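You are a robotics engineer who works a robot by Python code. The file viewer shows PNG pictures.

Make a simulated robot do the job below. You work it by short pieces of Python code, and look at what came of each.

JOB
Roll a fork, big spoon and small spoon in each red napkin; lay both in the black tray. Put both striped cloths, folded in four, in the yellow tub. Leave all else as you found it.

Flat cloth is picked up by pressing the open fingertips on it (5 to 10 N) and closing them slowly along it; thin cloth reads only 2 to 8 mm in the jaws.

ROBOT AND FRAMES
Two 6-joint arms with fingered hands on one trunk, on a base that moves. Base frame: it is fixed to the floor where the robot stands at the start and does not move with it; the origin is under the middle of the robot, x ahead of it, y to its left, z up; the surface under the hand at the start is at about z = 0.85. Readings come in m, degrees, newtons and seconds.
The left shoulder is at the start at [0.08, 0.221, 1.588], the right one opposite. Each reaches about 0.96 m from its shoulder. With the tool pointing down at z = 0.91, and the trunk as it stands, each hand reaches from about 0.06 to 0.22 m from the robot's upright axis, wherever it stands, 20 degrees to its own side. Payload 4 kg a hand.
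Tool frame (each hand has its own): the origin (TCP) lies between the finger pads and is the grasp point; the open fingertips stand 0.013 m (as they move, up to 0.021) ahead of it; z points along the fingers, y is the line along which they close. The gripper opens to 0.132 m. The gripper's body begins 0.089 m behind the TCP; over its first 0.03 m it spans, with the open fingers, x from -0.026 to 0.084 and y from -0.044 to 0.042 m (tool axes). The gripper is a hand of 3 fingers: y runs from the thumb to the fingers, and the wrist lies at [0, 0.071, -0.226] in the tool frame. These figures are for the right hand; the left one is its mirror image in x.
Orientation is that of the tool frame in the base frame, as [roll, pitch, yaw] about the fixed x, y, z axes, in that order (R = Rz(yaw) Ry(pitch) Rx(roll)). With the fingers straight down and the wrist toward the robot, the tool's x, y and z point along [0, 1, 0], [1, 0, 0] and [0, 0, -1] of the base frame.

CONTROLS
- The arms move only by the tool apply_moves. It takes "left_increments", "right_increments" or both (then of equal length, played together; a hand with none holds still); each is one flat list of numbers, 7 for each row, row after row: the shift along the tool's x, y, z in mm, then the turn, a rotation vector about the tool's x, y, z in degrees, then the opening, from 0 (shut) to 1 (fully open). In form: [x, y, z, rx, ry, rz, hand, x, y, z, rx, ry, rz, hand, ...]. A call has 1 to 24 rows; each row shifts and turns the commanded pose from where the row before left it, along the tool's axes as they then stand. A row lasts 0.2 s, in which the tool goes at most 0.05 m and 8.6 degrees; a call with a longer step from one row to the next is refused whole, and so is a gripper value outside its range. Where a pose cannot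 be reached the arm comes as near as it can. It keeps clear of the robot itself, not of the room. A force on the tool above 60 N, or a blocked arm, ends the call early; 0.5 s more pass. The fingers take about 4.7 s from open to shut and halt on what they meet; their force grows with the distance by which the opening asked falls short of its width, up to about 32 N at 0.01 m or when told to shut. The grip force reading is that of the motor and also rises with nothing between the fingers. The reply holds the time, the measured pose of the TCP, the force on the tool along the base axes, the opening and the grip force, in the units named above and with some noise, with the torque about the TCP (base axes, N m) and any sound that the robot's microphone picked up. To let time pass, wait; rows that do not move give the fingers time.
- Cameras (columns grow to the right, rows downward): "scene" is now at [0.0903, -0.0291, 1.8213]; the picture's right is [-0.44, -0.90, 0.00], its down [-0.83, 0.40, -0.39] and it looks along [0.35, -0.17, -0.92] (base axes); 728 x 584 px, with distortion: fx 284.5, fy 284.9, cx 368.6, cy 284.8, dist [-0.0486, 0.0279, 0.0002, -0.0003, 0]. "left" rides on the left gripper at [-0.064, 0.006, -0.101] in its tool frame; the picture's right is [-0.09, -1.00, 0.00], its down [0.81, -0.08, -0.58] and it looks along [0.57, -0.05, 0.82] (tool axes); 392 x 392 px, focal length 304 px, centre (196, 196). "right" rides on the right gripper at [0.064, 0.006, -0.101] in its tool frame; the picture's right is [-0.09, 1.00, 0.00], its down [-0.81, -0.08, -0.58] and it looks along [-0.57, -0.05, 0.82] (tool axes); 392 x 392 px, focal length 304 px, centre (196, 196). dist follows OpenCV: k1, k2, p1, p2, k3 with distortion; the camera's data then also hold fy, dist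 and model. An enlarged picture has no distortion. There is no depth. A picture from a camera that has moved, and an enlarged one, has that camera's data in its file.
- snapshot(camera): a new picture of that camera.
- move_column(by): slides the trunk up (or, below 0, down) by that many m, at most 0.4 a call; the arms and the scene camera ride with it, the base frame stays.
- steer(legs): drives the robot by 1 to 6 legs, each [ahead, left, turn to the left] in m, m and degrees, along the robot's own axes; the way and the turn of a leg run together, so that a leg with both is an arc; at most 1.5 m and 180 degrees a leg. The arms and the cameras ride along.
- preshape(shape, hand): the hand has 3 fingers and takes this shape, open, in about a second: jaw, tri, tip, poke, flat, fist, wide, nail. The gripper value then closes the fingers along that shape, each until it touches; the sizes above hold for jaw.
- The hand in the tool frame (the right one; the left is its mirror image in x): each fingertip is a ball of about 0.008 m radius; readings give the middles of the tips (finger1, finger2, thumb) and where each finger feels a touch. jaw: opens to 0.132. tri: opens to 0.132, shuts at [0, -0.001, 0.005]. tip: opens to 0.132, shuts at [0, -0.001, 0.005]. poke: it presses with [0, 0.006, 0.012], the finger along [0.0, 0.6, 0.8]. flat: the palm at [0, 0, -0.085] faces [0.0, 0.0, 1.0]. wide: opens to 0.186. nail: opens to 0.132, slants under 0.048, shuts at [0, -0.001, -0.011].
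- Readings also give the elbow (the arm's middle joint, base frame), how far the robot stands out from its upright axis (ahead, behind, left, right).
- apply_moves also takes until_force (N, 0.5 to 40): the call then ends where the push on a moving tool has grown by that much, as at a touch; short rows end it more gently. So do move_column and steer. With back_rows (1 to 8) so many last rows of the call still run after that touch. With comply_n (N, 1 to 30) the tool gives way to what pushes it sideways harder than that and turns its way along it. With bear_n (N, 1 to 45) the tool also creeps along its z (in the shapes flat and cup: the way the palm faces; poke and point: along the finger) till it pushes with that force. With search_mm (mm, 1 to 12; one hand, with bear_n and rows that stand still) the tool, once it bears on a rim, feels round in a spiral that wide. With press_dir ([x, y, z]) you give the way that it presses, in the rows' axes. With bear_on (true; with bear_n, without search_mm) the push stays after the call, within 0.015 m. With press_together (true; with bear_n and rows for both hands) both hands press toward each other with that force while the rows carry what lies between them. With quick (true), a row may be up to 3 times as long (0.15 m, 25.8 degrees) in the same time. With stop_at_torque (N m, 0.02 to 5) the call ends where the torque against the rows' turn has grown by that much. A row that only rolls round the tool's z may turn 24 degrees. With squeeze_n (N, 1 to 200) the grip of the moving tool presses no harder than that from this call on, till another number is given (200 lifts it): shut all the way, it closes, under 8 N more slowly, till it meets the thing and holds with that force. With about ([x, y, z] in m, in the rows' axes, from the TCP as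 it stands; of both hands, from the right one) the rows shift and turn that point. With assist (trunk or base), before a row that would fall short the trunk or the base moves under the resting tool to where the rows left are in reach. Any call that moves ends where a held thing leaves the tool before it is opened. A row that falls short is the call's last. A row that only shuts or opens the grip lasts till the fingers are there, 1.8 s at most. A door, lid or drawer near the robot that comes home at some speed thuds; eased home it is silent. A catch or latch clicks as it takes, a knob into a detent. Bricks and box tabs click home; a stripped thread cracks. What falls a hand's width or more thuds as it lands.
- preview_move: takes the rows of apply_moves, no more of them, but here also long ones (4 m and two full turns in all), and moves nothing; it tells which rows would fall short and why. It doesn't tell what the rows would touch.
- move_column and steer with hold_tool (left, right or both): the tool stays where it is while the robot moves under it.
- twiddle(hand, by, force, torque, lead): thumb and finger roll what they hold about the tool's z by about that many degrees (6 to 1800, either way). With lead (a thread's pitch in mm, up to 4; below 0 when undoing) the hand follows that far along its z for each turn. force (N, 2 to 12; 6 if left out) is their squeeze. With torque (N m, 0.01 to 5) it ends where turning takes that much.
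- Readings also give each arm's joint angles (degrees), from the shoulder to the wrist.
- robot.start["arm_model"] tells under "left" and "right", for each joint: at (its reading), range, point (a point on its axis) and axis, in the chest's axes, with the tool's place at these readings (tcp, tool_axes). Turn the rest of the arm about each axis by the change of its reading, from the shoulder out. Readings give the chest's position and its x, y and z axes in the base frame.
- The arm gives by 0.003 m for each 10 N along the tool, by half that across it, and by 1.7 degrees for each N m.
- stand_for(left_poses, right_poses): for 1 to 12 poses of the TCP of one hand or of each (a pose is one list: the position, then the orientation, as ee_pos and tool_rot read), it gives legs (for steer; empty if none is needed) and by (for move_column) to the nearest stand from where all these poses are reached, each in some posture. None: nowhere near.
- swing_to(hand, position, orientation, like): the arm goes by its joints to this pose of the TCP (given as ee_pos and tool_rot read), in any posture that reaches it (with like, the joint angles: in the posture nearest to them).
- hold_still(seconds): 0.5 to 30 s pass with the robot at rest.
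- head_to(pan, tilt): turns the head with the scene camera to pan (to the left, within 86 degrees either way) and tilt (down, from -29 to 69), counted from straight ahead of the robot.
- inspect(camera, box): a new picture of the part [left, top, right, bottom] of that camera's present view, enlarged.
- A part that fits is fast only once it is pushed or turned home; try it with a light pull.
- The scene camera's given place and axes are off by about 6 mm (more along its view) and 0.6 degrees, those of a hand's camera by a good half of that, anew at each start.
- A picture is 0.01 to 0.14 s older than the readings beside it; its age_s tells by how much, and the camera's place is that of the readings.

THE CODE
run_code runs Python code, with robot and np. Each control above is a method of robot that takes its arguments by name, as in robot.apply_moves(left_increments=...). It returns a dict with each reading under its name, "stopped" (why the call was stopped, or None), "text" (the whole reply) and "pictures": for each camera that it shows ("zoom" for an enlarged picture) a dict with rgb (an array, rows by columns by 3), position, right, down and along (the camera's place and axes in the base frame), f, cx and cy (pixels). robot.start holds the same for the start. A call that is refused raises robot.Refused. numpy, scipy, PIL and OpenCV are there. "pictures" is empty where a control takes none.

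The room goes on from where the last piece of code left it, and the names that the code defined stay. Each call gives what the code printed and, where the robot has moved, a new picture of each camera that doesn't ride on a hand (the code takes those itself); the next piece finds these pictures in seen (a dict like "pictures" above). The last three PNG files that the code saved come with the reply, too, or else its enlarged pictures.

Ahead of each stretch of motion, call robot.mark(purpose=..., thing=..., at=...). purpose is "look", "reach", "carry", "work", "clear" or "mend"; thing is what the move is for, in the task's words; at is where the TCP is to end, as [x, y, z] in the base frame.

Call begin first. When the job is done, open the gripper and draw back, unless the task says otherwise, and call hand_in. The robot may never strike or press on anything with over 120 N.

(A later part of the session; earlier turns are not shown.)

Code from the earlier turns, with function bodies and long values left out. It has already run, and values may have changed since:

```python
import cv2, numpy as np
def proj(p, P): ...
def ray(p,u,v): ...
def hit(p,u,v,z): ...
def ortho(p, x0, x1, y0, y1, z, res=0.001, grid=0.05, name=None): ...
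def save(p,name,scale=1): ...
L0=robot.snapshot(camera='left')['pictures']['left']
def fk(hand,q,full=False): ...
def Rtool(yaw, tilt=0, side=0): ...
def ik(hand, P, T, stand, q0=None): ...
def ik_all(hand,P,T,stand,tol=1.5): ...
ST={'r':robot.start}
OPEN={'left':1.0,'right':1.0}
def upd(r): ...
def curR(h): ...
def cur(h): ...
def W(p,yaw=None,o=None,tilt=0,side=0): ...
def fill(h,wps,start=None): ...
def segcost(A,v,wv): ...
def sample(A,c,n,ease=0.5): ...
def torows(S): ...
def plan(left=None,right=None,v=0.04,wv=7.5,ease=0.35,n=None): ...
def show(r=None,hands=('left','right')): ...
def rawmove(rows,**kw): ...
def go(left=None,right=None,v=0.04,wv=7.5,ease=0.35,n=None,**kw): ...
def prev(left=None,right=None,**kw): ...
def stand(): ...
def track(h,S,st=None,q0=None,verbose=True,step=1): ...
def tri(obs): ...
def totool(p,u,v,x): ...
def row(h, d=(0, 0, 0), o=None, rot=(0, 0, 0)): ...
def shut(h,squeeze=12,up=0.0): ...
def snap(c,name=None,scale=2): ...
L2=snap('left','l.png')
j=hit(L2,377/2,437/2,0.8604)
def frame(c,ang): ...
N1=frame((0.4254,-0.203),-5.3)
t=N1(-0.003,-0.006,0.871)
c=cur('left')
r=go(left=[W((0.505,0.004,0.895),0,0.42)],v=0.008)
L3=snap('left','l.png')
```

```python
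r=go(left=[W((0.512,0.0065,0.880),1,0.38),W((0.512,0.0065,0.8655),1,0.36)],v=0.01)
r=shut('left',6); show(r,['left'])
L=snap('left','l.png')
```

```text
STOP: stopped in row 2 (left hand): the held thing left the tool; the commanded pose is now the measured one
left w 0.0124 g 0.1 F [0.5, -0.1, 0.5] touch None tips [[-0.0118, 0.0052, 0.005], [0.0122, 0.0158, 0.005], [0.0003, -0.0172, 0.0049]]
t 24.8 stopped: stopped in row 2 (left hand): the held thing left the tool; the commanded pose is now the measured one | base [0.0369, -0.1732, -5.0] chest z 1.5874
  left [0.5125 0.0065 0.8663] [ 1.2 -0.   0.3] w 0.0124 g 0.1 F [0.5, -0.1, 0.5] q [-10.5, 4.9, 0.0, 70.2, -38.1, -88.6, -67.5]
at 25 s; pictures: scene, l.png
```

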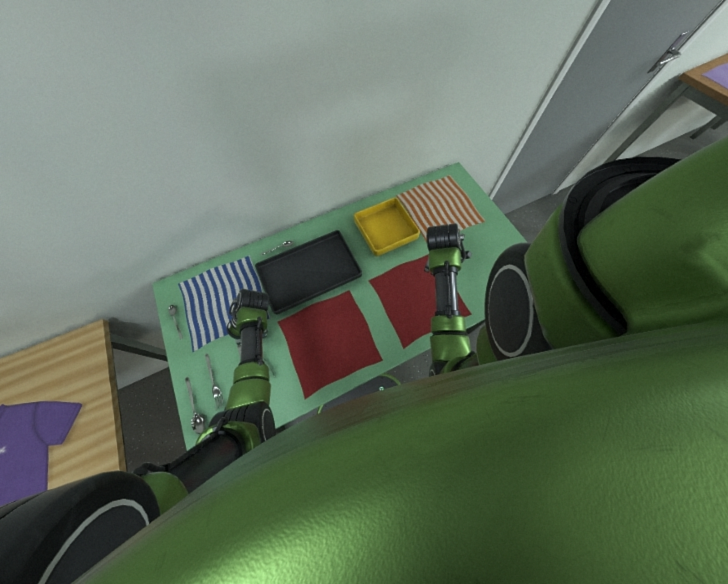

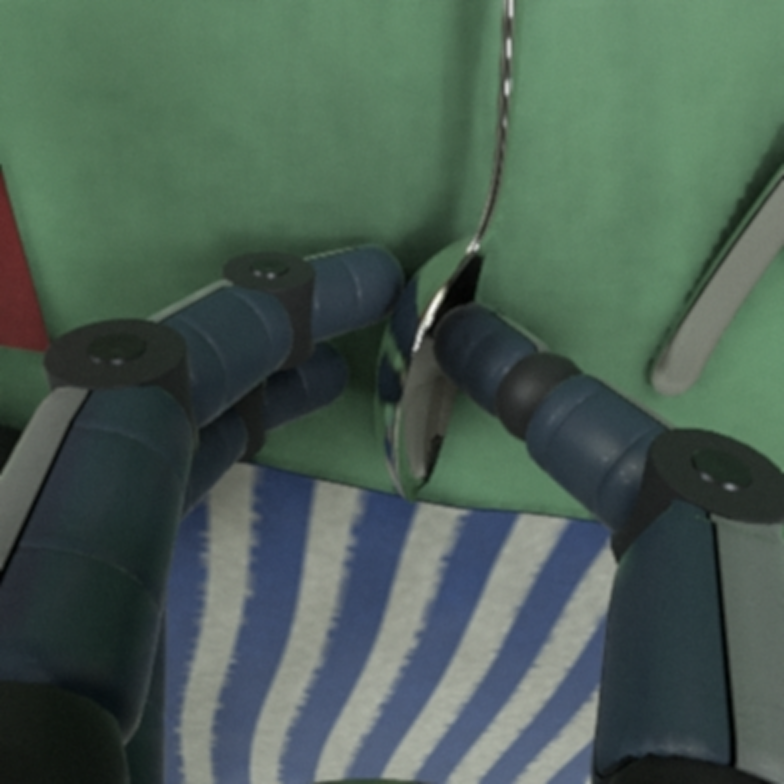

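```python
r=shut('left',8); show(r,['left'])
L=snap('left','l.png')
```

```text
left w 0.0099 g 8.2 F [0.4, 0.7, 2.6] touch [[-0.0098, -0.0037, 0.0024], [0.0115, -0.0021, 0.0023], [-0.0034, -0.0119, 0.0091]] tips [[-0.012, 0.0031, 0.003], [0.0123, 0.0043, 0.0032], [0.0006, -0.0162, 0.0022]]
t 25.9 stopped: None | base [0.0369, -0.1732, -5.0] chest z 1.5874
  left [0.5125 0.0067 0.8669] [1.2 0.  0.4] w 0.0099 g 8.2 F [0.4, 0.7, 2.6] q [-10.5, 4.9, 0.0, 70.3, -38.1, -88.7, -67.6]
at 26 s; pictures: scene, l.png
```

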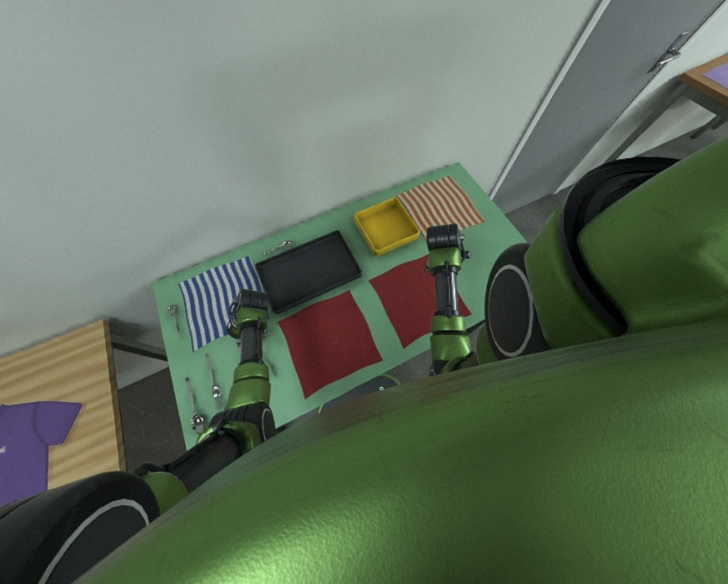

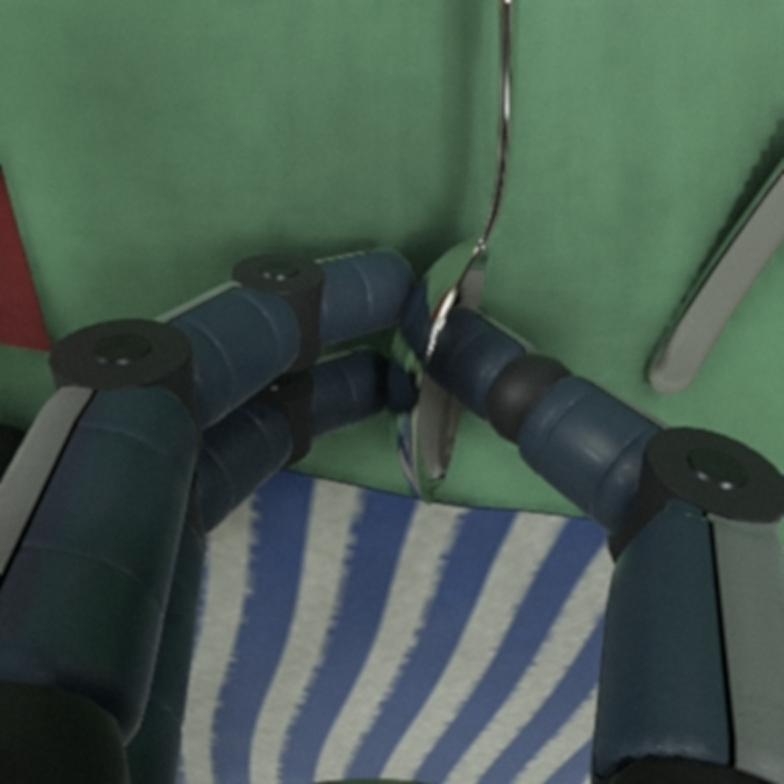

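```python
robot.mark(purpose='carry',thing='big spoon',at=N1(0,-0.07,0.875).tolist())
c=cur('left')
r=go(left=[W((c[0],c[1],0.90))],v=0.007)
show(r,['left']); print(r.get('left_touch'))
L=snap('left','l.png')
```

```text
t 28.1 stopped: None | base [0.0369, -0.1732, -5.0] chest z 1.5874
  left [0.5131 0.0062 0.8996] [ 1.2 -0.2  0. ] w 0.0071 g 7.8 F [0.0, -0.4, -0.7] q [-10.6, 3.5, 0.0, 77.7, -38.3, -93.8, -71.5]
[[-0.0105, -0.004, 0.0017], [0.0108, -0.0029, 0.002], [-0.0015, -0.0074, 0.002]]
at 28 s; pictures: scene, l.png
```

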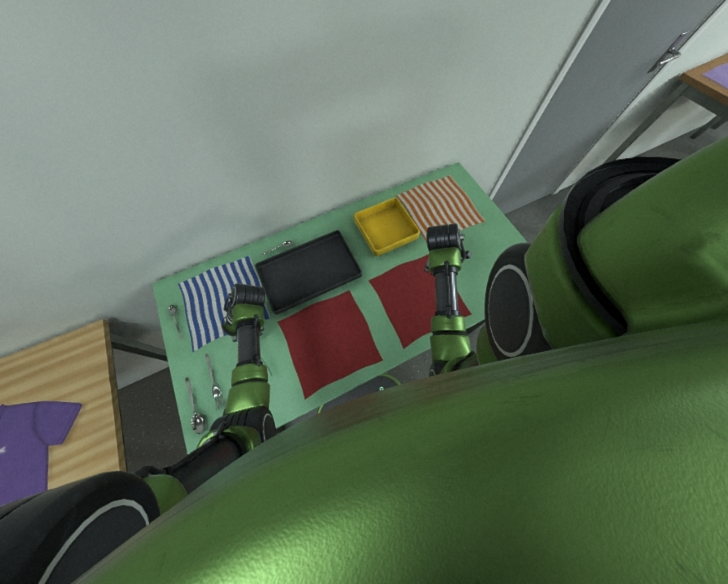

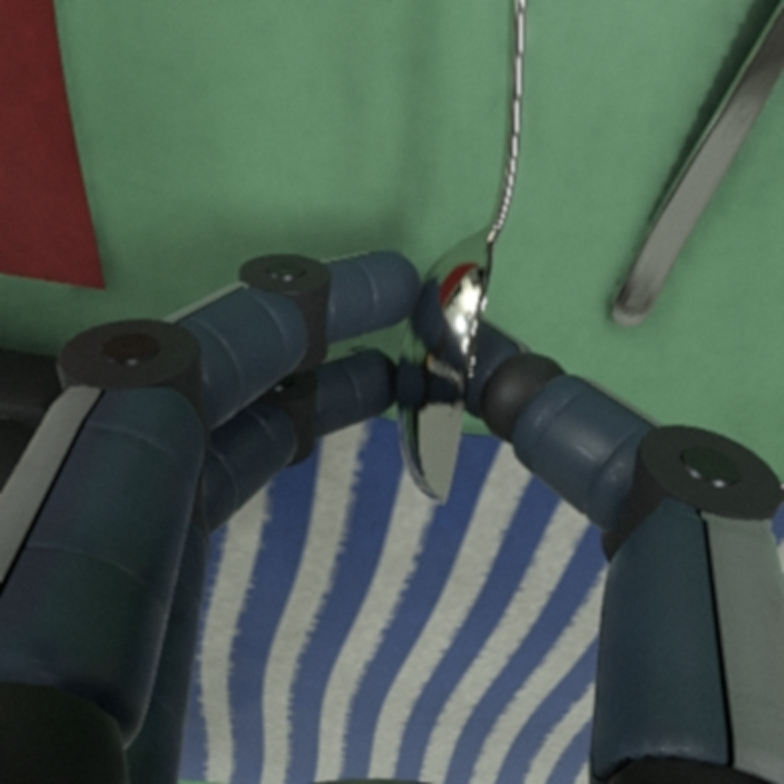

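```python
t=N1(0.005,-0.072,0.872)
wp=[W((0.50,-0.06,0.925),-30,tilt=-8),W((0.455,-0.21,0.92),-75,tilt=-28),W((t[0],t[1],0.885),-94,tilt=-38)]
S,rows=plan(left=wp,v=0.025,wv=6)
e,Q=track('left',S['left'],step=3)
if e<2:
    r=rawmove(rows); show(r,['left']); print(r.get('left_touch'))
    L=snap('left','l.png')
    Z=robot.inspect(camera='scene', box=[250,260,410,410])['pictures']['zoom']; save(Z,'a.png')
```

```text
[ 0.513  0.006  0.9    1.2   -0.2    0.   ] [-10.   3.  78. -38. -94. -72.] 0.0
[  0.51   -0.016   0.913 -10.77   -2.681   0.   ] [-16.   1.  82. -42. -92. -78.] 0.0
[  0.502  -0.053   0.925 -27.269  -7.151   0.   ] [-24.  -1.  85. -47. -88. -84.] 0.0
[  0.486  -0.114   0.924 -47.876 -14.905   0.   ] [-38.  -4.  85. -56. -81. -86.] 0.0
[  0.464  -0.186   0.922 -67.966 -24.531   0.   ] [-53.  -4.  81. -67. -75. -83.] 0.0
[  0.443  -0.238   0.91  -83.298 -32.212   0.   ] [-62.  -4.  75. -77. -69. -76.] 0.0
[  0.424  -0.275   0.885 -94.    -38.      0.   ] [-68.  -1.  64. -88. -66. -65.] 0.0
t 32.2 stopped: None | base [0.0369, -0.1732, -5.0] chest z 1.5874
  left [ 0.4233 -0.2758  0.8857] [-93.9 -38.1   0.3] w 0.0062 g 7.3 F [-0.6, -0.2, -0.5] q [-67.7, -1.3, 0.0, 63.8, -88.9, -65.6, -64.8]
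[[-0.0095, -0.0037, 0.0021], [0.0104, -0.0025, 0.0011], [-0.0015, -0.0076, 0.0022]]
at 32 s; pictures: scene, l.png, a.png
```

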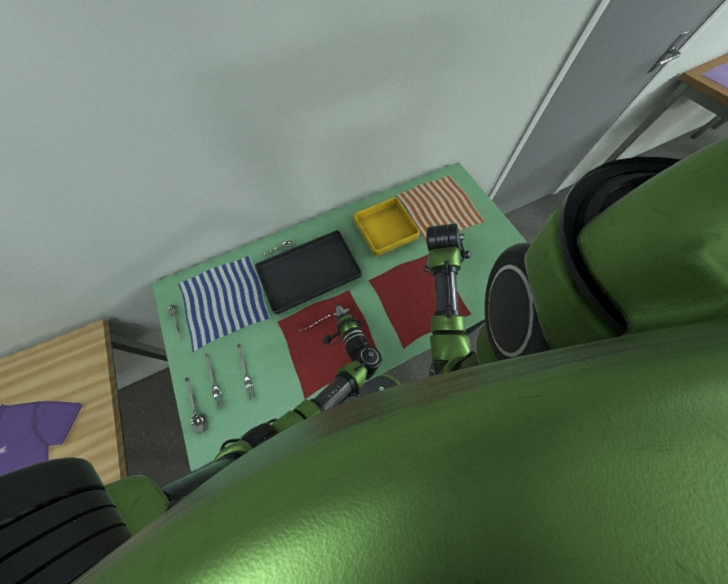

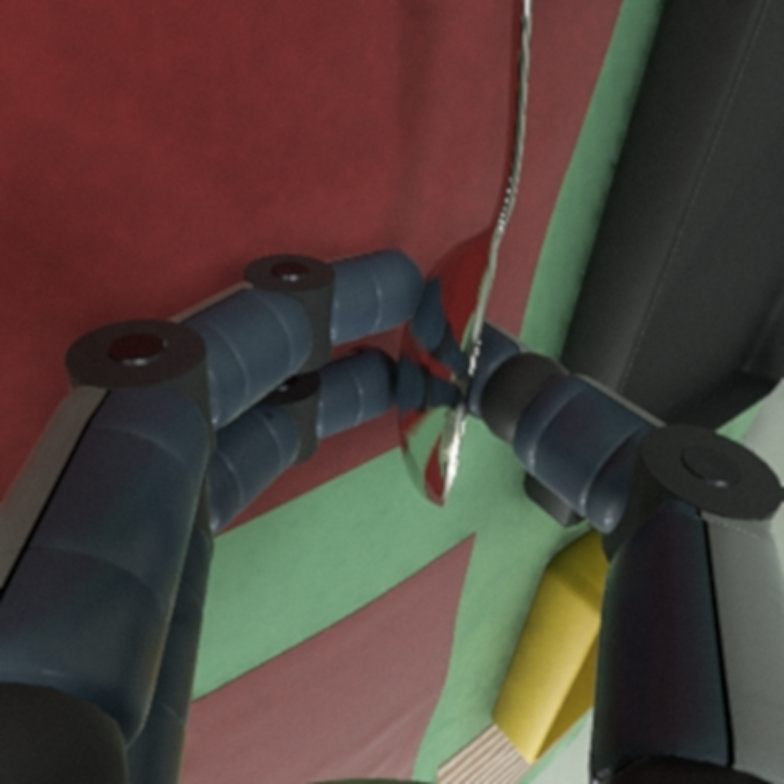

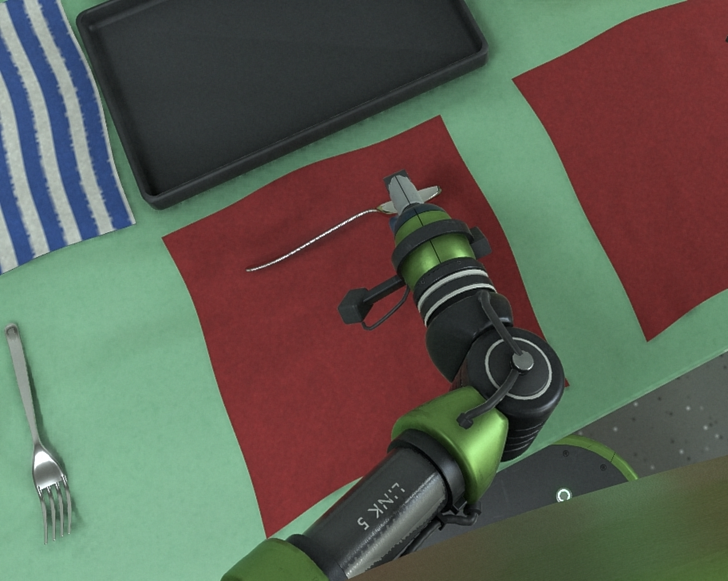

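```python
t=N1(0.006,-0.072,0.872)
r=go(left=[W((t[0],t[1],0.864),-94,tilt=-45)],v=0.004,ease=0,until_force=3); show(r,['left']); print(r.get('left_touch'))
c=cur('left'); print(c)
L=snap('left','l.png')
```

```text
STOP: stopped in row 6 (left hand): the force on the tool changed by as much as was asked; the commanded pose now lies on the row's line, as far along as the tool got
t 34.3 stopped: stopped in row 6 (left hand): the force on the tool changed by as much as was asked; the commanded pose now lies on the row's line, as far along as the tool got | base [0.0369, -0.1732, -5.0] chest z 1.5873
  left [ 0.4249 -0.2761  0.8668] [-94.2 -44.1  -0.1] w 0.0065 g 8.0 F [-0.9, -0.4, 0.4] q [-69.8, 3.7, 0.0, 49.4, -97.1, -71.1, -53.0]
[[-0.01, -0.0043, 0.0016], [0.0102, -0.0024, 0.0023], [-0.0008, -0.0081, 0.0019]]
[  0.4249  -0.2761   0.8668 -94.1969 -44.0999  -0.1393   0.    ]
at 34 s; pictures: scene, l.png
```

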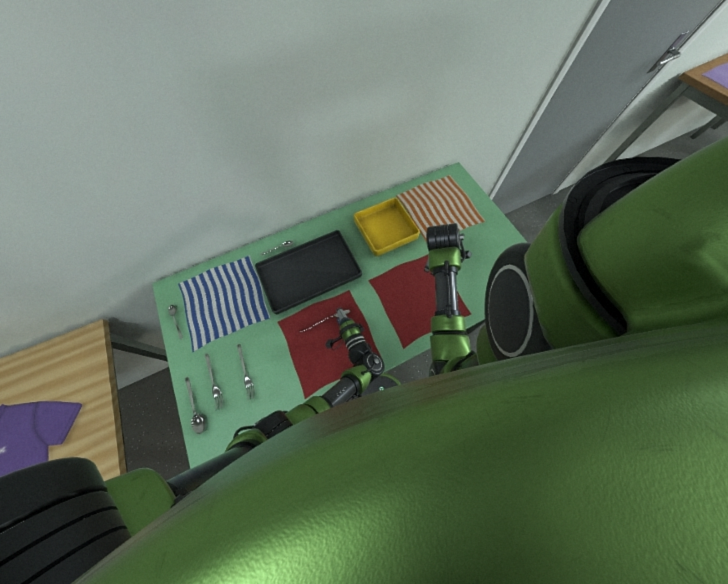

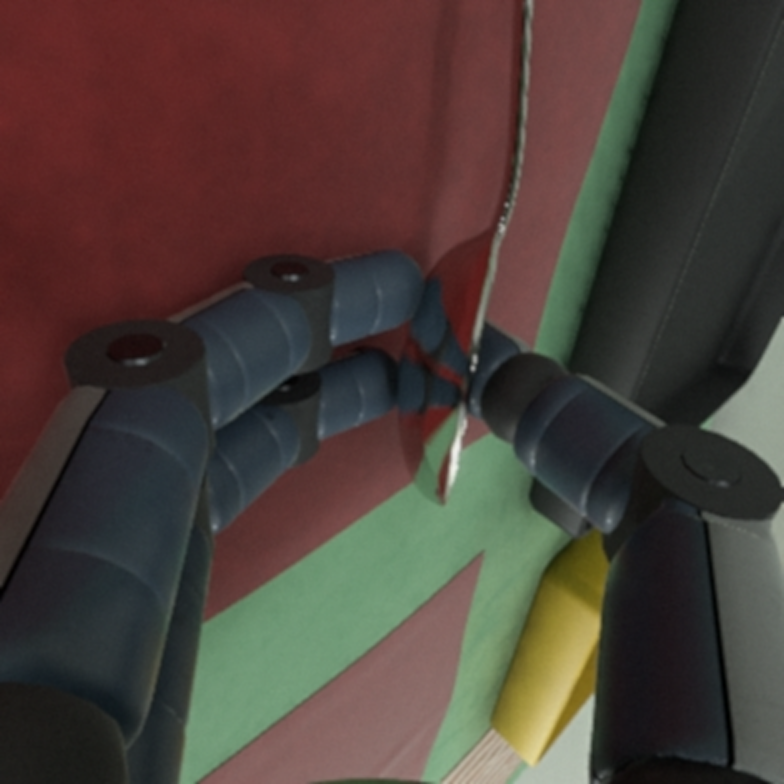

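```python
robot.mark(purpose='clear',thing='big spoon',at=[0.39,-0.27,0.90])
c=cur('left'); OPEN['left']=0.05
r=go(left=[W((c[0]-0.012,c[1]+0.001,c[2]+0.017),-94,0.33,tilt=-44)],n=8,ease=0)
show(r,['left'])
L=snap('left','l.png')
```

```text
t 36.5 stopped: None | base [0.0369, -0.1732, -5.0] chest z 1.5874
  left [ 0.4124 -0.2758  0.8861] [-94.  -44.1  -0. ] w 0.0471 g 0.0 F [0.7, -1.0, 6.1] q [-72.0, 0.3, 0.0, 57.7, -94.2, -72.5, -58.2]
at 37 s; pictures: scene, l.png
```

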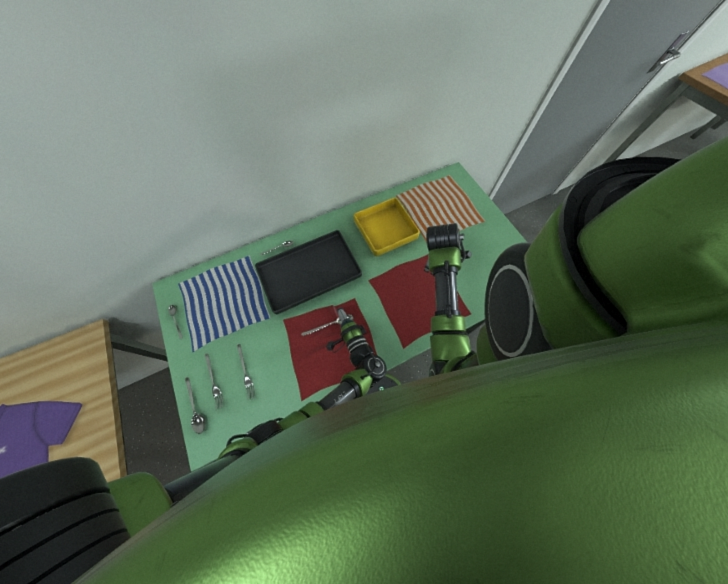

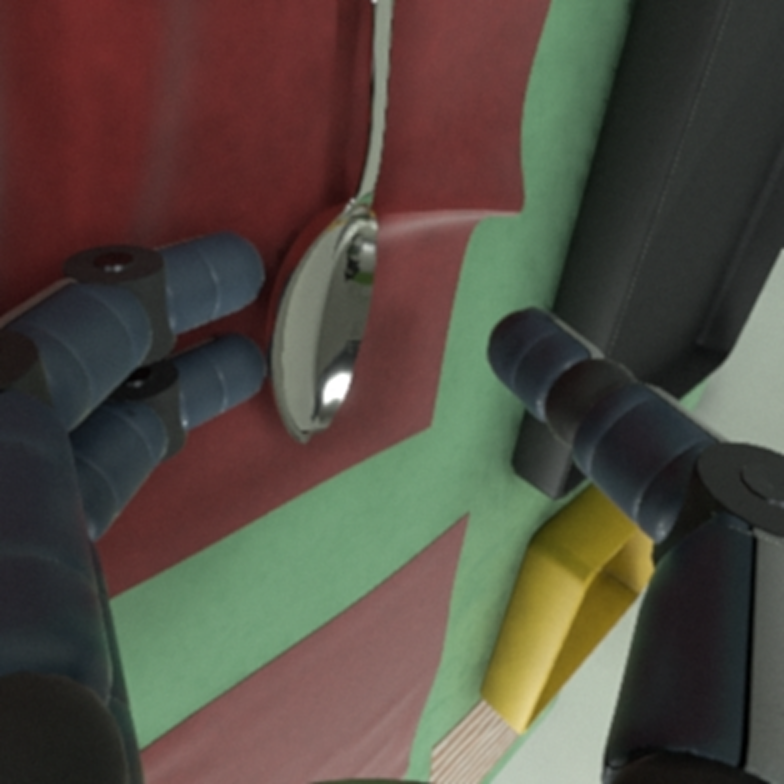

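```python
robot.mark(purpose='reach',thing='fork',at=[0.415,0.087,0.90])
c=cur('left')
r=go(left=[W((c[0],c[1]+0.002,0.92),-92,0.3,tilt=-42),W((0.41,-0.12,0.94),-55,0.3,tilt=-18),W((0.415,0.07,0.92),-12,0.3),W((0.415,0.085,0.90),-8,0.3)])
r=upd(robot.preshape(shape='nail',hand='left')); OPEN['left']=1.0
show(r,['left']); print(r['left_fingertips'])
L4=snap('left','l.png')
Z=robot.inspect(camera='scene', box=[260,270,410,410])['pictures']['zoom']; ortho(Z,0.15,0.56,-0.42,0.02,0.853,res=0.0005,name='a.png')
```

```text
t 41.7 stopped: None | base [0.0369, -0.1732, -5.0] chest z 1.5874
  left [0.4134 0.0867 0.8966] [-7.8  0.2  0.1] w 0.1314 g 0.0 F [-0.2, -0.8, 0.1] q [0.1, -15.3, 0.0, 96.0, -40.3, -80.9, -86.1]
[[-0.0119, 0.0704, 0.0064], [0.0118, 0.0707, 0.0048], [0.0005, -0.0747, 0.0045]]
at 42 s; pictures: scene, l.png, a.png
```

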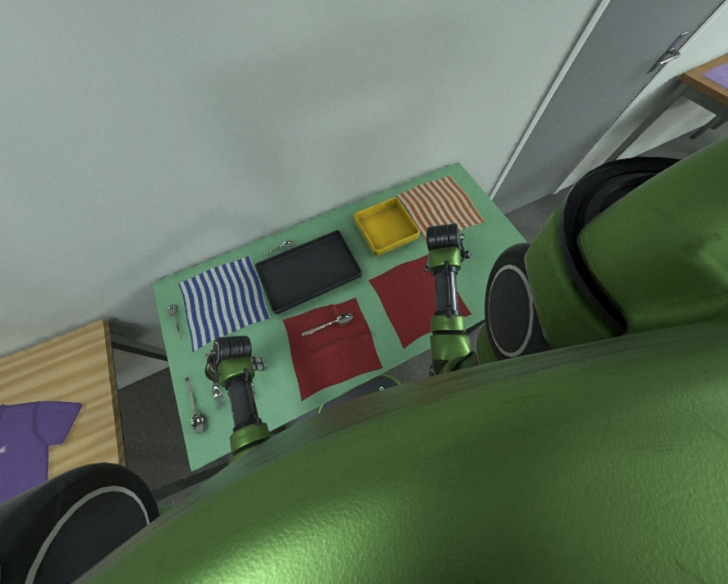

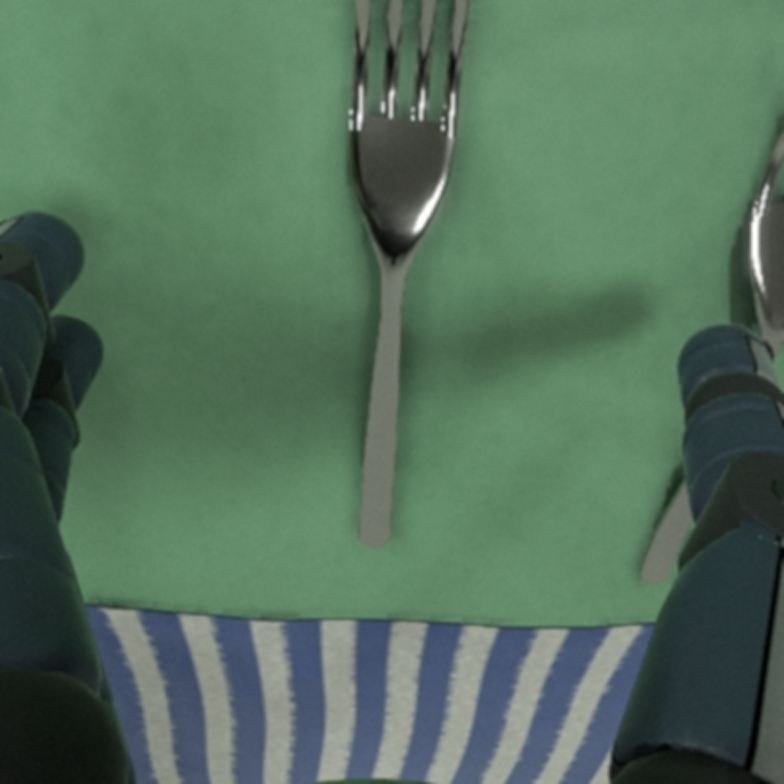

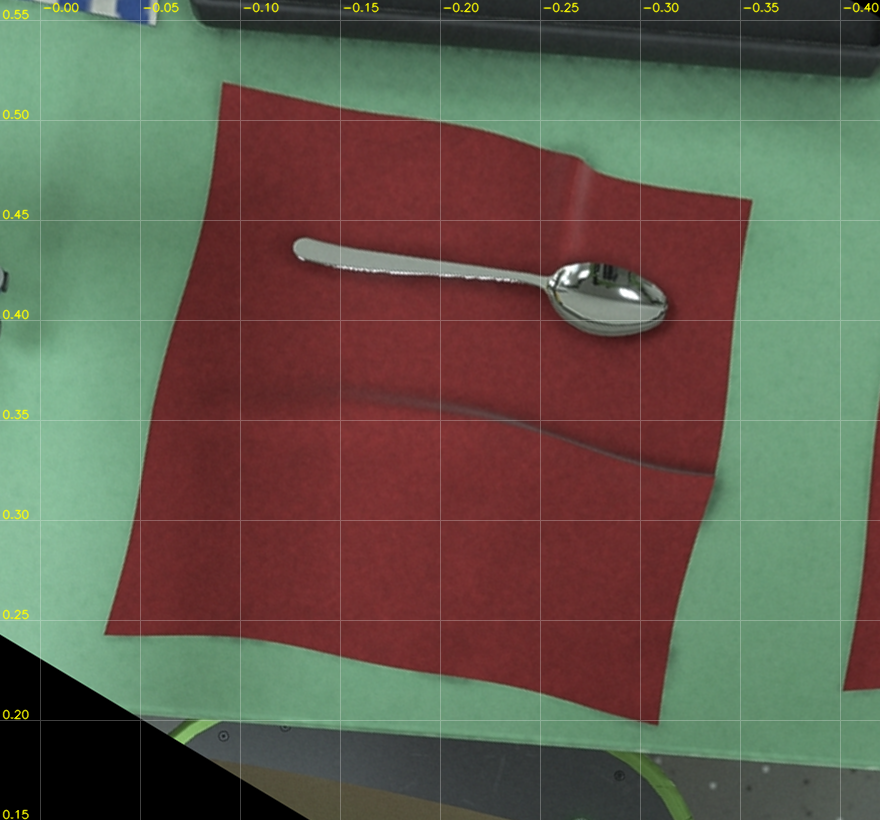

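```python
a=hit(L4,394/2,268/2,0.860); b=hit(L4,375/2,545/2,0.854); d=hit(L4,400/2,125/2,0.854)
print(a,b,d,np.degrees(np.arctan2(*(b-d)[1::-1])))
r=go(left=[W((0.413,0.0865,0.882),-7.5,0.16)],n=20,ease=0)
r=rawmove({'left':np.array([row('left'),row('left')])})
show(r,['left']); print(r['left_fingertips'])
L5=snap('left','l.png')
```

```text
[0.4084 0.088  0.86  ] [0.5149 0.077  0.854 ] [0.3774 0.0905 0.854 ] -5.599451414365855
t 54.7 stopped: None | base [0.0369, -0.1732, -5.0] chest z 1.5874
  left [0.414  0.0864 0.8827] [-7.8  0.2  0.1] w 0.0217 g 0.1 F [0.1, 0.2, 0.4] q [0.0, -14.6, 0.0, 93.0, -40.6, -79.2, -84.5]
[[-0.0117, 0.0188, -0.0104], [0.012, 0.0187, -0.0097], [-0.0002, -0.0203, -0.0115]]
at 55 s; pictures: scene, l.png
```

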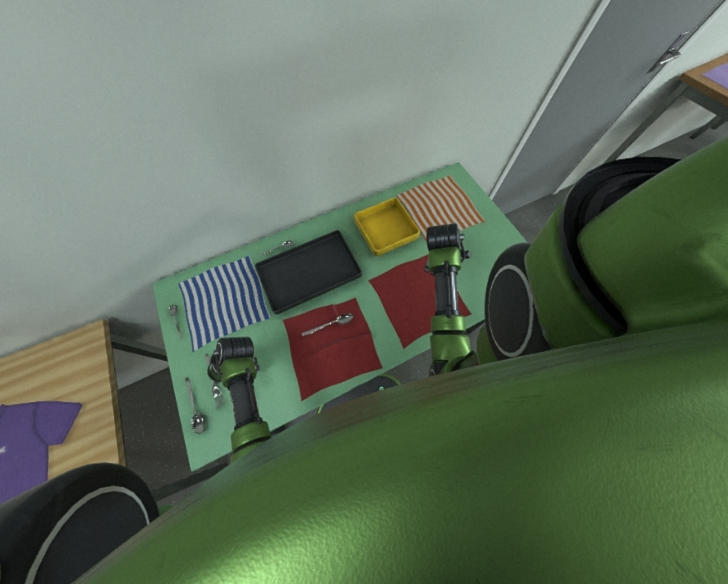

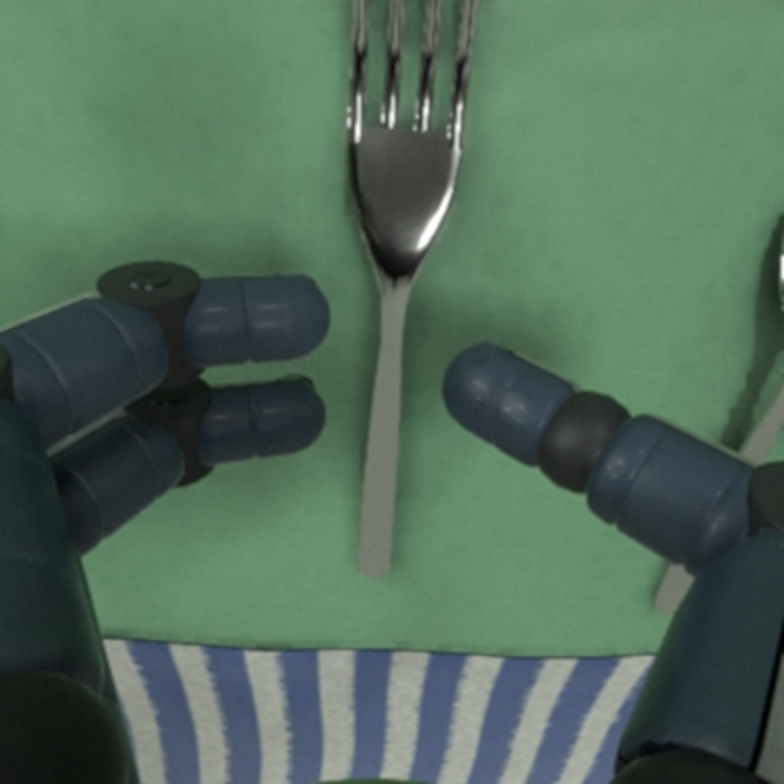

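```python
print(hit(L5,383/2,420/2,0.8575),hit(L5,380/2,480/2,0.856),hit(L5,396/2,290/2,0.860))
robot.mark(purpose='reach',thing='fork',at=[0.445,0.0843,0.849])
r=go(left=[W((0.443,0.0845,0.866),-6,0.16),W((0.445,0.0843,0.856),-5.8,0.16)],v=0.015)
r=go(left=[W((0.445,0.0843,0.842),-5.8)],v=0.003,ease=0,until_force=3); show(r,['left']); print(r.get('left_touch'))
r=rawmove({'left':np.array([row('left',o=0),row('left',o=0)])},squeeze_n=5,bear_n=3)
show(r,['left']); print(r.get('left_touch'),r['left_fingertips'])
L=snap('left','l.png')
```

```text
[0.4465 0.0834 0.8575] [0.4693 0.0814 0.856 ] [0.4082 0.0883 0.86  ]
STOP: stopped in row 5 (left hand): the force on the tool changed by as much as was asked; the commanded pose now lies on the row's line, as far along as the tool got
t 57.3 stopped: stopped in row 5 (left hand): the force on the tool changed by as much as was asked; the commanded pose now lies on the row's line, as far along as the tool got | base [0.0369, -0.1732, -5.0] chest z 1.5873
  left [0.4462 0.085  0.8489] [-5.4 -0.1 -0. ] w 0.022 g 0.0 F [0.1, -0.7, 0.5] q [0.0, -7.6, 0.0, 80.7, -41.4, -76.8, -79.1]
None
t 58.8 stopped: None | base [0.0369, -0.1732, -5.0] chest z 1.5874
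  left [0.4452 0.0847 0.8486] [-5.4 -0.1  0.1] w 0.0047 g 5.0 F [0.5, -0.4, 1.4] q [-0.1, -7.6, 0.0, 80.6, -41.4, -76.8, -79.0]
[[-0.0115, 0.0042, -0.0106], [0.0125, 0.0047, -0.0087], [-0.0008, -0.0037, -0.01]] [[-0.0124, 0.0094, -0.0117], [0.0121, 0.0112, -0.0106], [0.0002, -0.0111, -0.0119]]
at 59 s; pictures: scene, l.png
```

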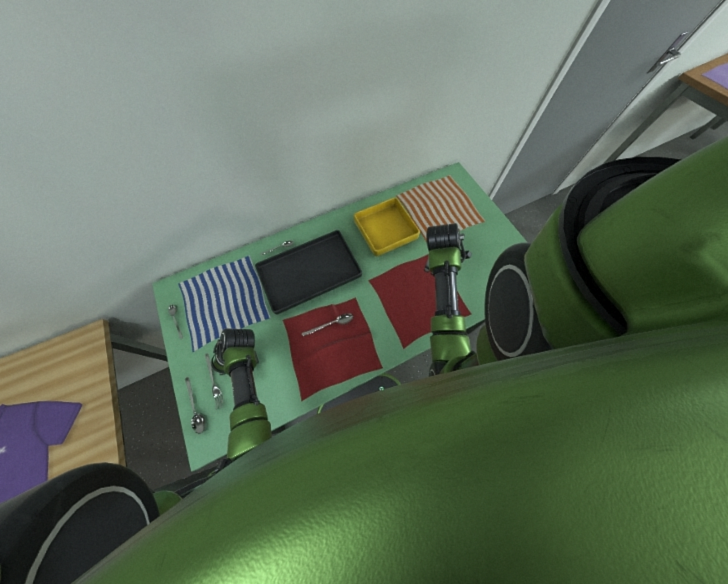

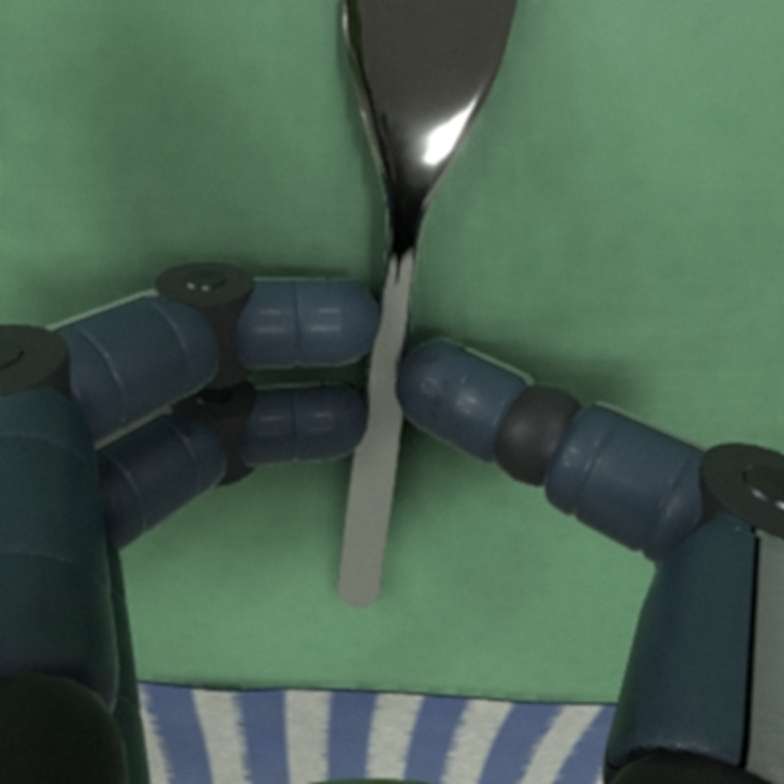

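```python
robot.mark(purpose='carry',thing='fork',at=[0.436,-0.21,0.86])
c=cur('left')
r=go(left=[W((c[0],c[1],0.885))],v=0.007)
show(r,['left']); print(r.get('left_touch'),r['left_fingertips'])
L=snap('left','l.png')
```

```text
STOP: stopped in row 5 (left hand): the held thing left the tool; the commanded pose is now the measured one
t 60.0 stopped: stopped in row 5 (left hand): the held thing left the tool; the commanded pose is now the measured one | base [0.0369, -0.1732, -5.0] chest z 1.5874
  left [0.4449 0.0848 0.874 ] [-5.4 -0.1  0.1] w 0.0 g 5.3 F [-0.4, -0.5, -0.3] q [0.0, -9.2, 0.0, 86.6, -40.8, -80.1, -82.0]
None [[-0.0117, 0.0064, -0.011], [0.0121, 0.0053, -0.0104], [-0.0002, -0.0053, -0.0127]]
at 60 s; pictures: scene, l.png
```

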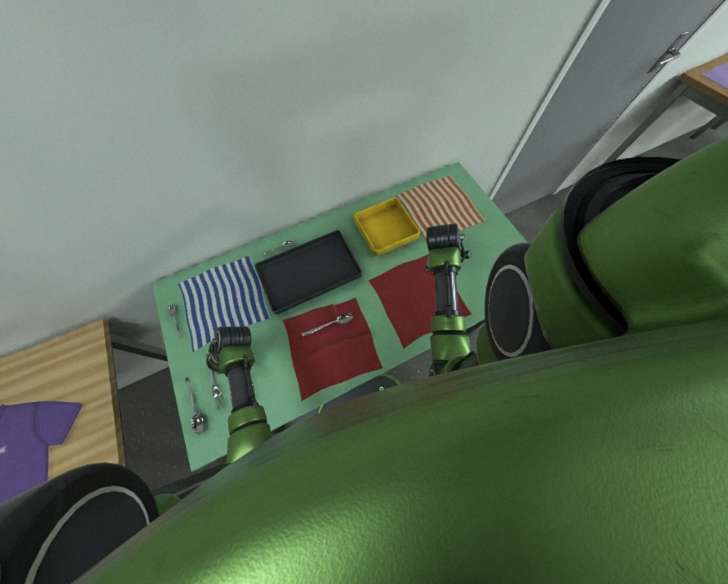

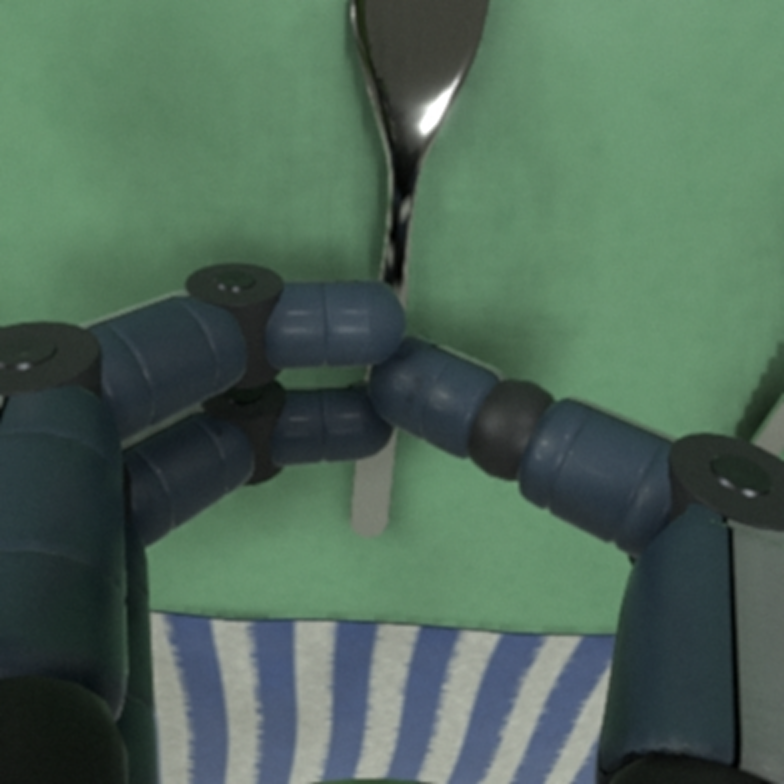

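```python
A=robot.inspect(camera='left', box=[130,120,270,260])['pictures']['zoom']
B=robot.inspect(camera='right', box=[70,100,330,360])['pictures']['zoom']
save(A,'a.png',2); save(B,'b.png',2)
save(L0['rgb'][150:260,320:392],'c.png',7)
```

```text
at 60 s; pictures: a.png, b.png, c.png
```

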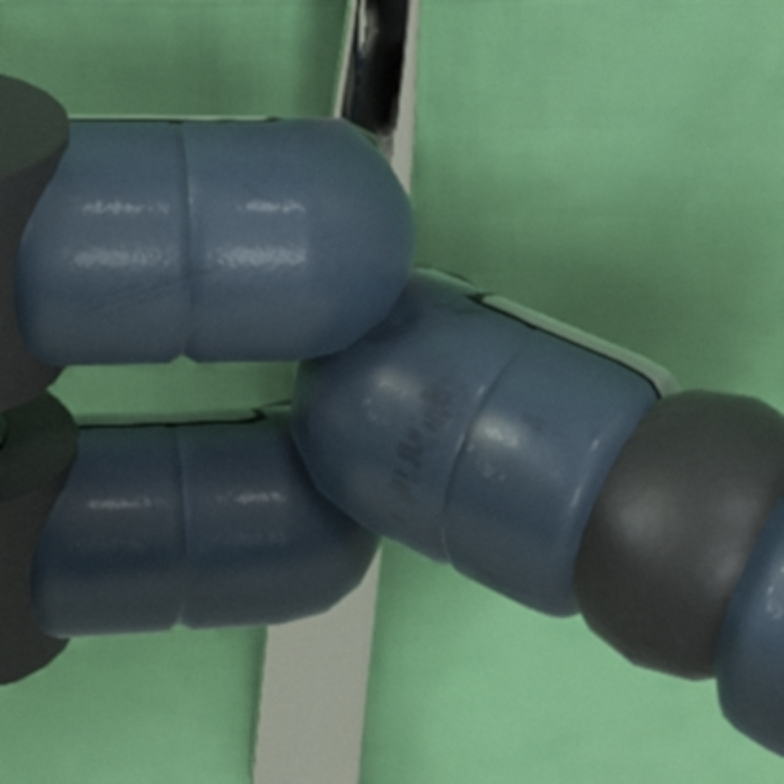

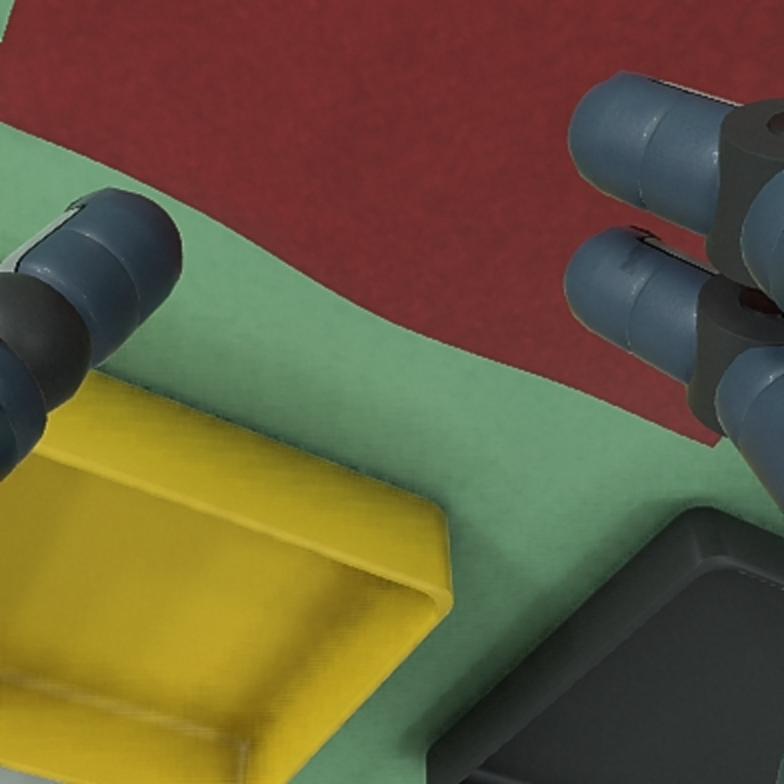

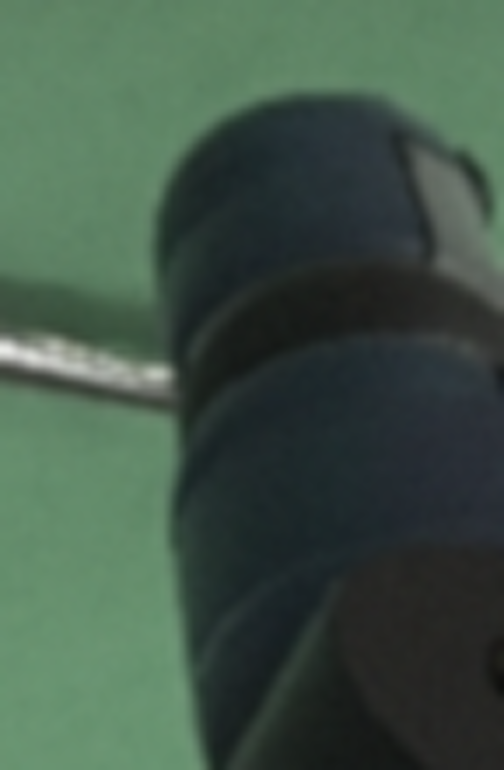

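```python
robot.mark(purpose='mend',thing='fork',at=[0.438,0.0848,0.851])
r=rawmove({'left':np.array([row('left',o=0.15)])})
r=go(left=[W((0.438,0.0848,0.8510),-5.6,0.15)],v=0.008)
show(r,['left'])
r=shut('left',8)
c=cur('left')
for k in range(2):
    r=rawmove({'left':np.array([row('left',(0,0,0.0008))]*5)})
    print(r['left_ee_pos'],r['left_width'],r['left_grasp_force'],r['left_contact_force'],r.get('left_touch'),r['left_fingertips'])
    if r['stopped']: break
L=snap('left','l.png')
```

```text
t 62.6 stopped: None | base [0.0369, -0.1732, -5.0] chest z 1.5874
  left [0.4378 0.0843 0.851 ] [-5.4 -0.1  0.1] w 0.0195 g 0.0 F [0.6, 0.1, 0.3] q [-0.3, -8.9, 0.0, 82.3, -41.4, -77.2, -79.1]
left w 0.0031 g 4.9 F [0.7, -0.1, 3.2] touch [[-0.0113, 0.003, -0.01], [0.0126, 0.0038, -0.0055], [-0.0002, -0.0033, -0.0078]] tips [[-0.0115, 0.0081, -0.0104], [0.0109, 0.0091, -0.0112], [0.0002, -0.0081, -0.013]]
[0.4377, 0.0843, 0.8552] 0.0 8.2 [0.0, 0.4, 0.5] [[-0.0068, 0.0012, -0.0038], None, [-0.0013, -0.0049, -0.0031]] [[-0.0125, 0.008, -0.0102], [0.0119, 0.0052, -0.0132], [0.0004, -0.0083, -0.0128]]
[0.4381, 0.0848, 0.8583] 0.0 8.1 [0.0, 0.1, -0.5] [[-0.0067, 0.0017, -0.0036], None, [-0.0033, -0.004, -0.0044]] [[-0.0125, 0.008, -0.0102], [0.0114, 0.0038, -0.0126], [-0.0002, -0.0072, -0.0121]]
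at 67 s; pictures: scene, l.png
```

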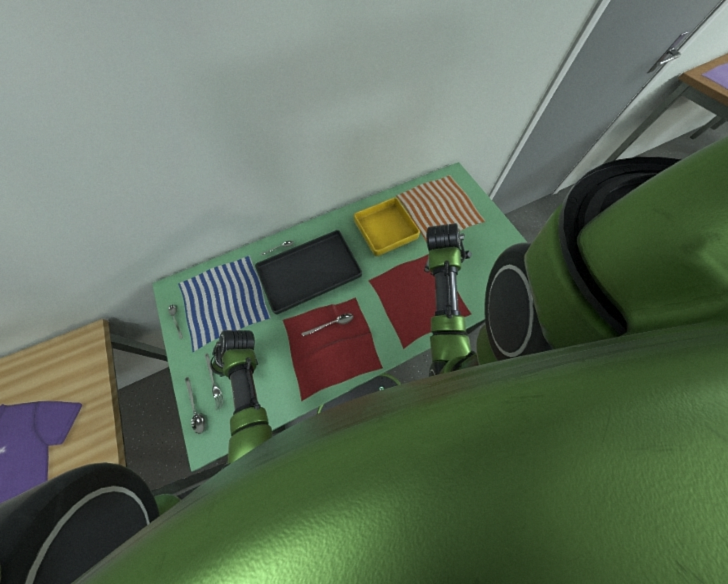

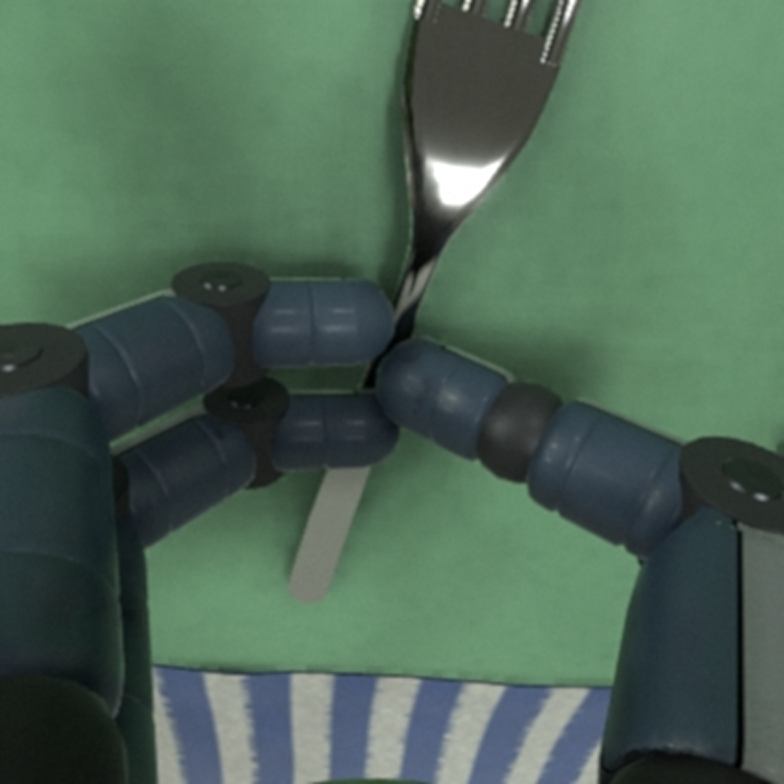

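```python
robot.mark(purpose='carry',thing='fork',at=[0.436,-0.21,0.86])
c=cur('left')
r=go(left=[W((c[0],c[1],0.880))],v=0.004)
print(r['left_ee_pos'],r['left_width'],r['left_grasp_force'],r['left_contact_force'],r.get('left_touch'),r['left_fingertips'])
L=snap('left','l.png')
```

```text
[0.4379, 0.0842, 0.8804] 0.0 8.2 [0.7, 0.1, -1.0] [[-0.0071, 0.0015, -0.0043], None, [-0.0034, -0.0026, -0.0043]] [[-0.0125, 0.008, -0.0102], [0.0114, 0.0038, -0.0126], [-0.0006, -0.0073, -0.0128]]
at 69 s; pictures: scene, l.png
```

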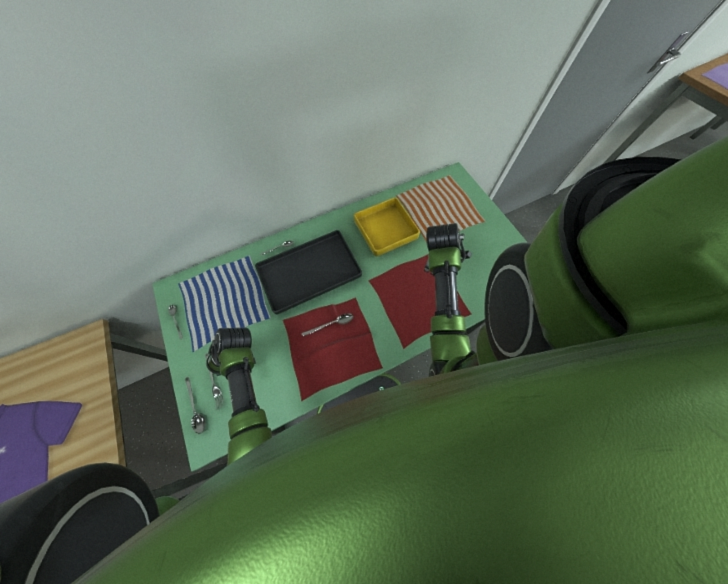

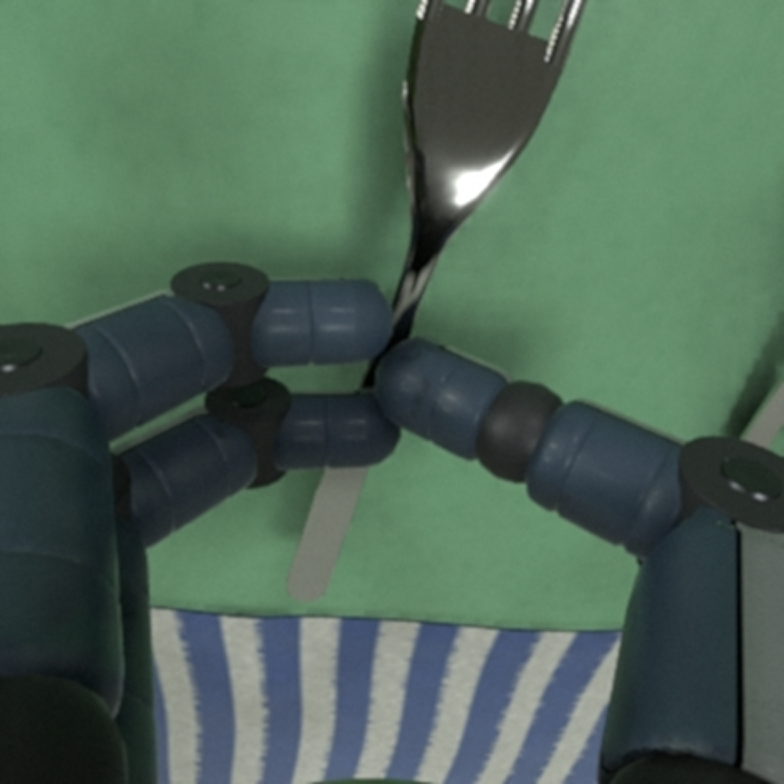

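```python
def totoolz(h,p,u,v,z):
    P=np.array(ST['r'][h+'_ee_pos']); R=curR(h)
    o=R.T@(p['position']-P); d=R.T@ray(p,u,v); return o+d*(z-o[2])/d[2]
e=totoolz('left',L,305/2,598/2,0.001); n_=totoolz('left',L,428/2,255/2,-0.005); g=totoolz('left',L,490/2,22/2,0.001)
th=np.degrees(np.arctan2(e[1]-g[1],e[0]-g[0])); print(e,n_,g,th)
yaw=-94.9+th
t=np.array([0.403,-0.295,0])-Rtool(yaw)@e; print(yaw,t)
c=cur('left')
wp=[W((0.44,0.05,0.90),-15),W((0.43,-0.10,0.905),-55),W((t[0],t[1],0.878),yaw)]
r=go(left=wp,v=0.022,wv=6); show(r,['left']); print(r.get('left_touch'))
L=snap('left','l.png')
```

```text
[0.0762 0.0156 0.001 ] [-0.0261 -0.0043 -0.005 ] [-0.0595 -0.0093  0.001 ] 10.375074448229327
-84.52492555177068 [ 0.4112 -0.2176  0.001 ]
t 72.7 stopped: None | base [0.0369, -0.1732, -5.0] chest z 1.5874
  left [ 0.4094 -0.2176  0.8791] [-84.9   0.1   0.4] w 0.0 g 8.2 F [0.6, 0.0, 0.4] q [-47.2, -5.1, 0.0, 83.6, -38.2, -60.2, -108.4]
[[-0.007, 0.002, -0.0039], None, [-0.0037, -0.0028, -0.0046]]
at 73 s; pictures: scene, l.png
```

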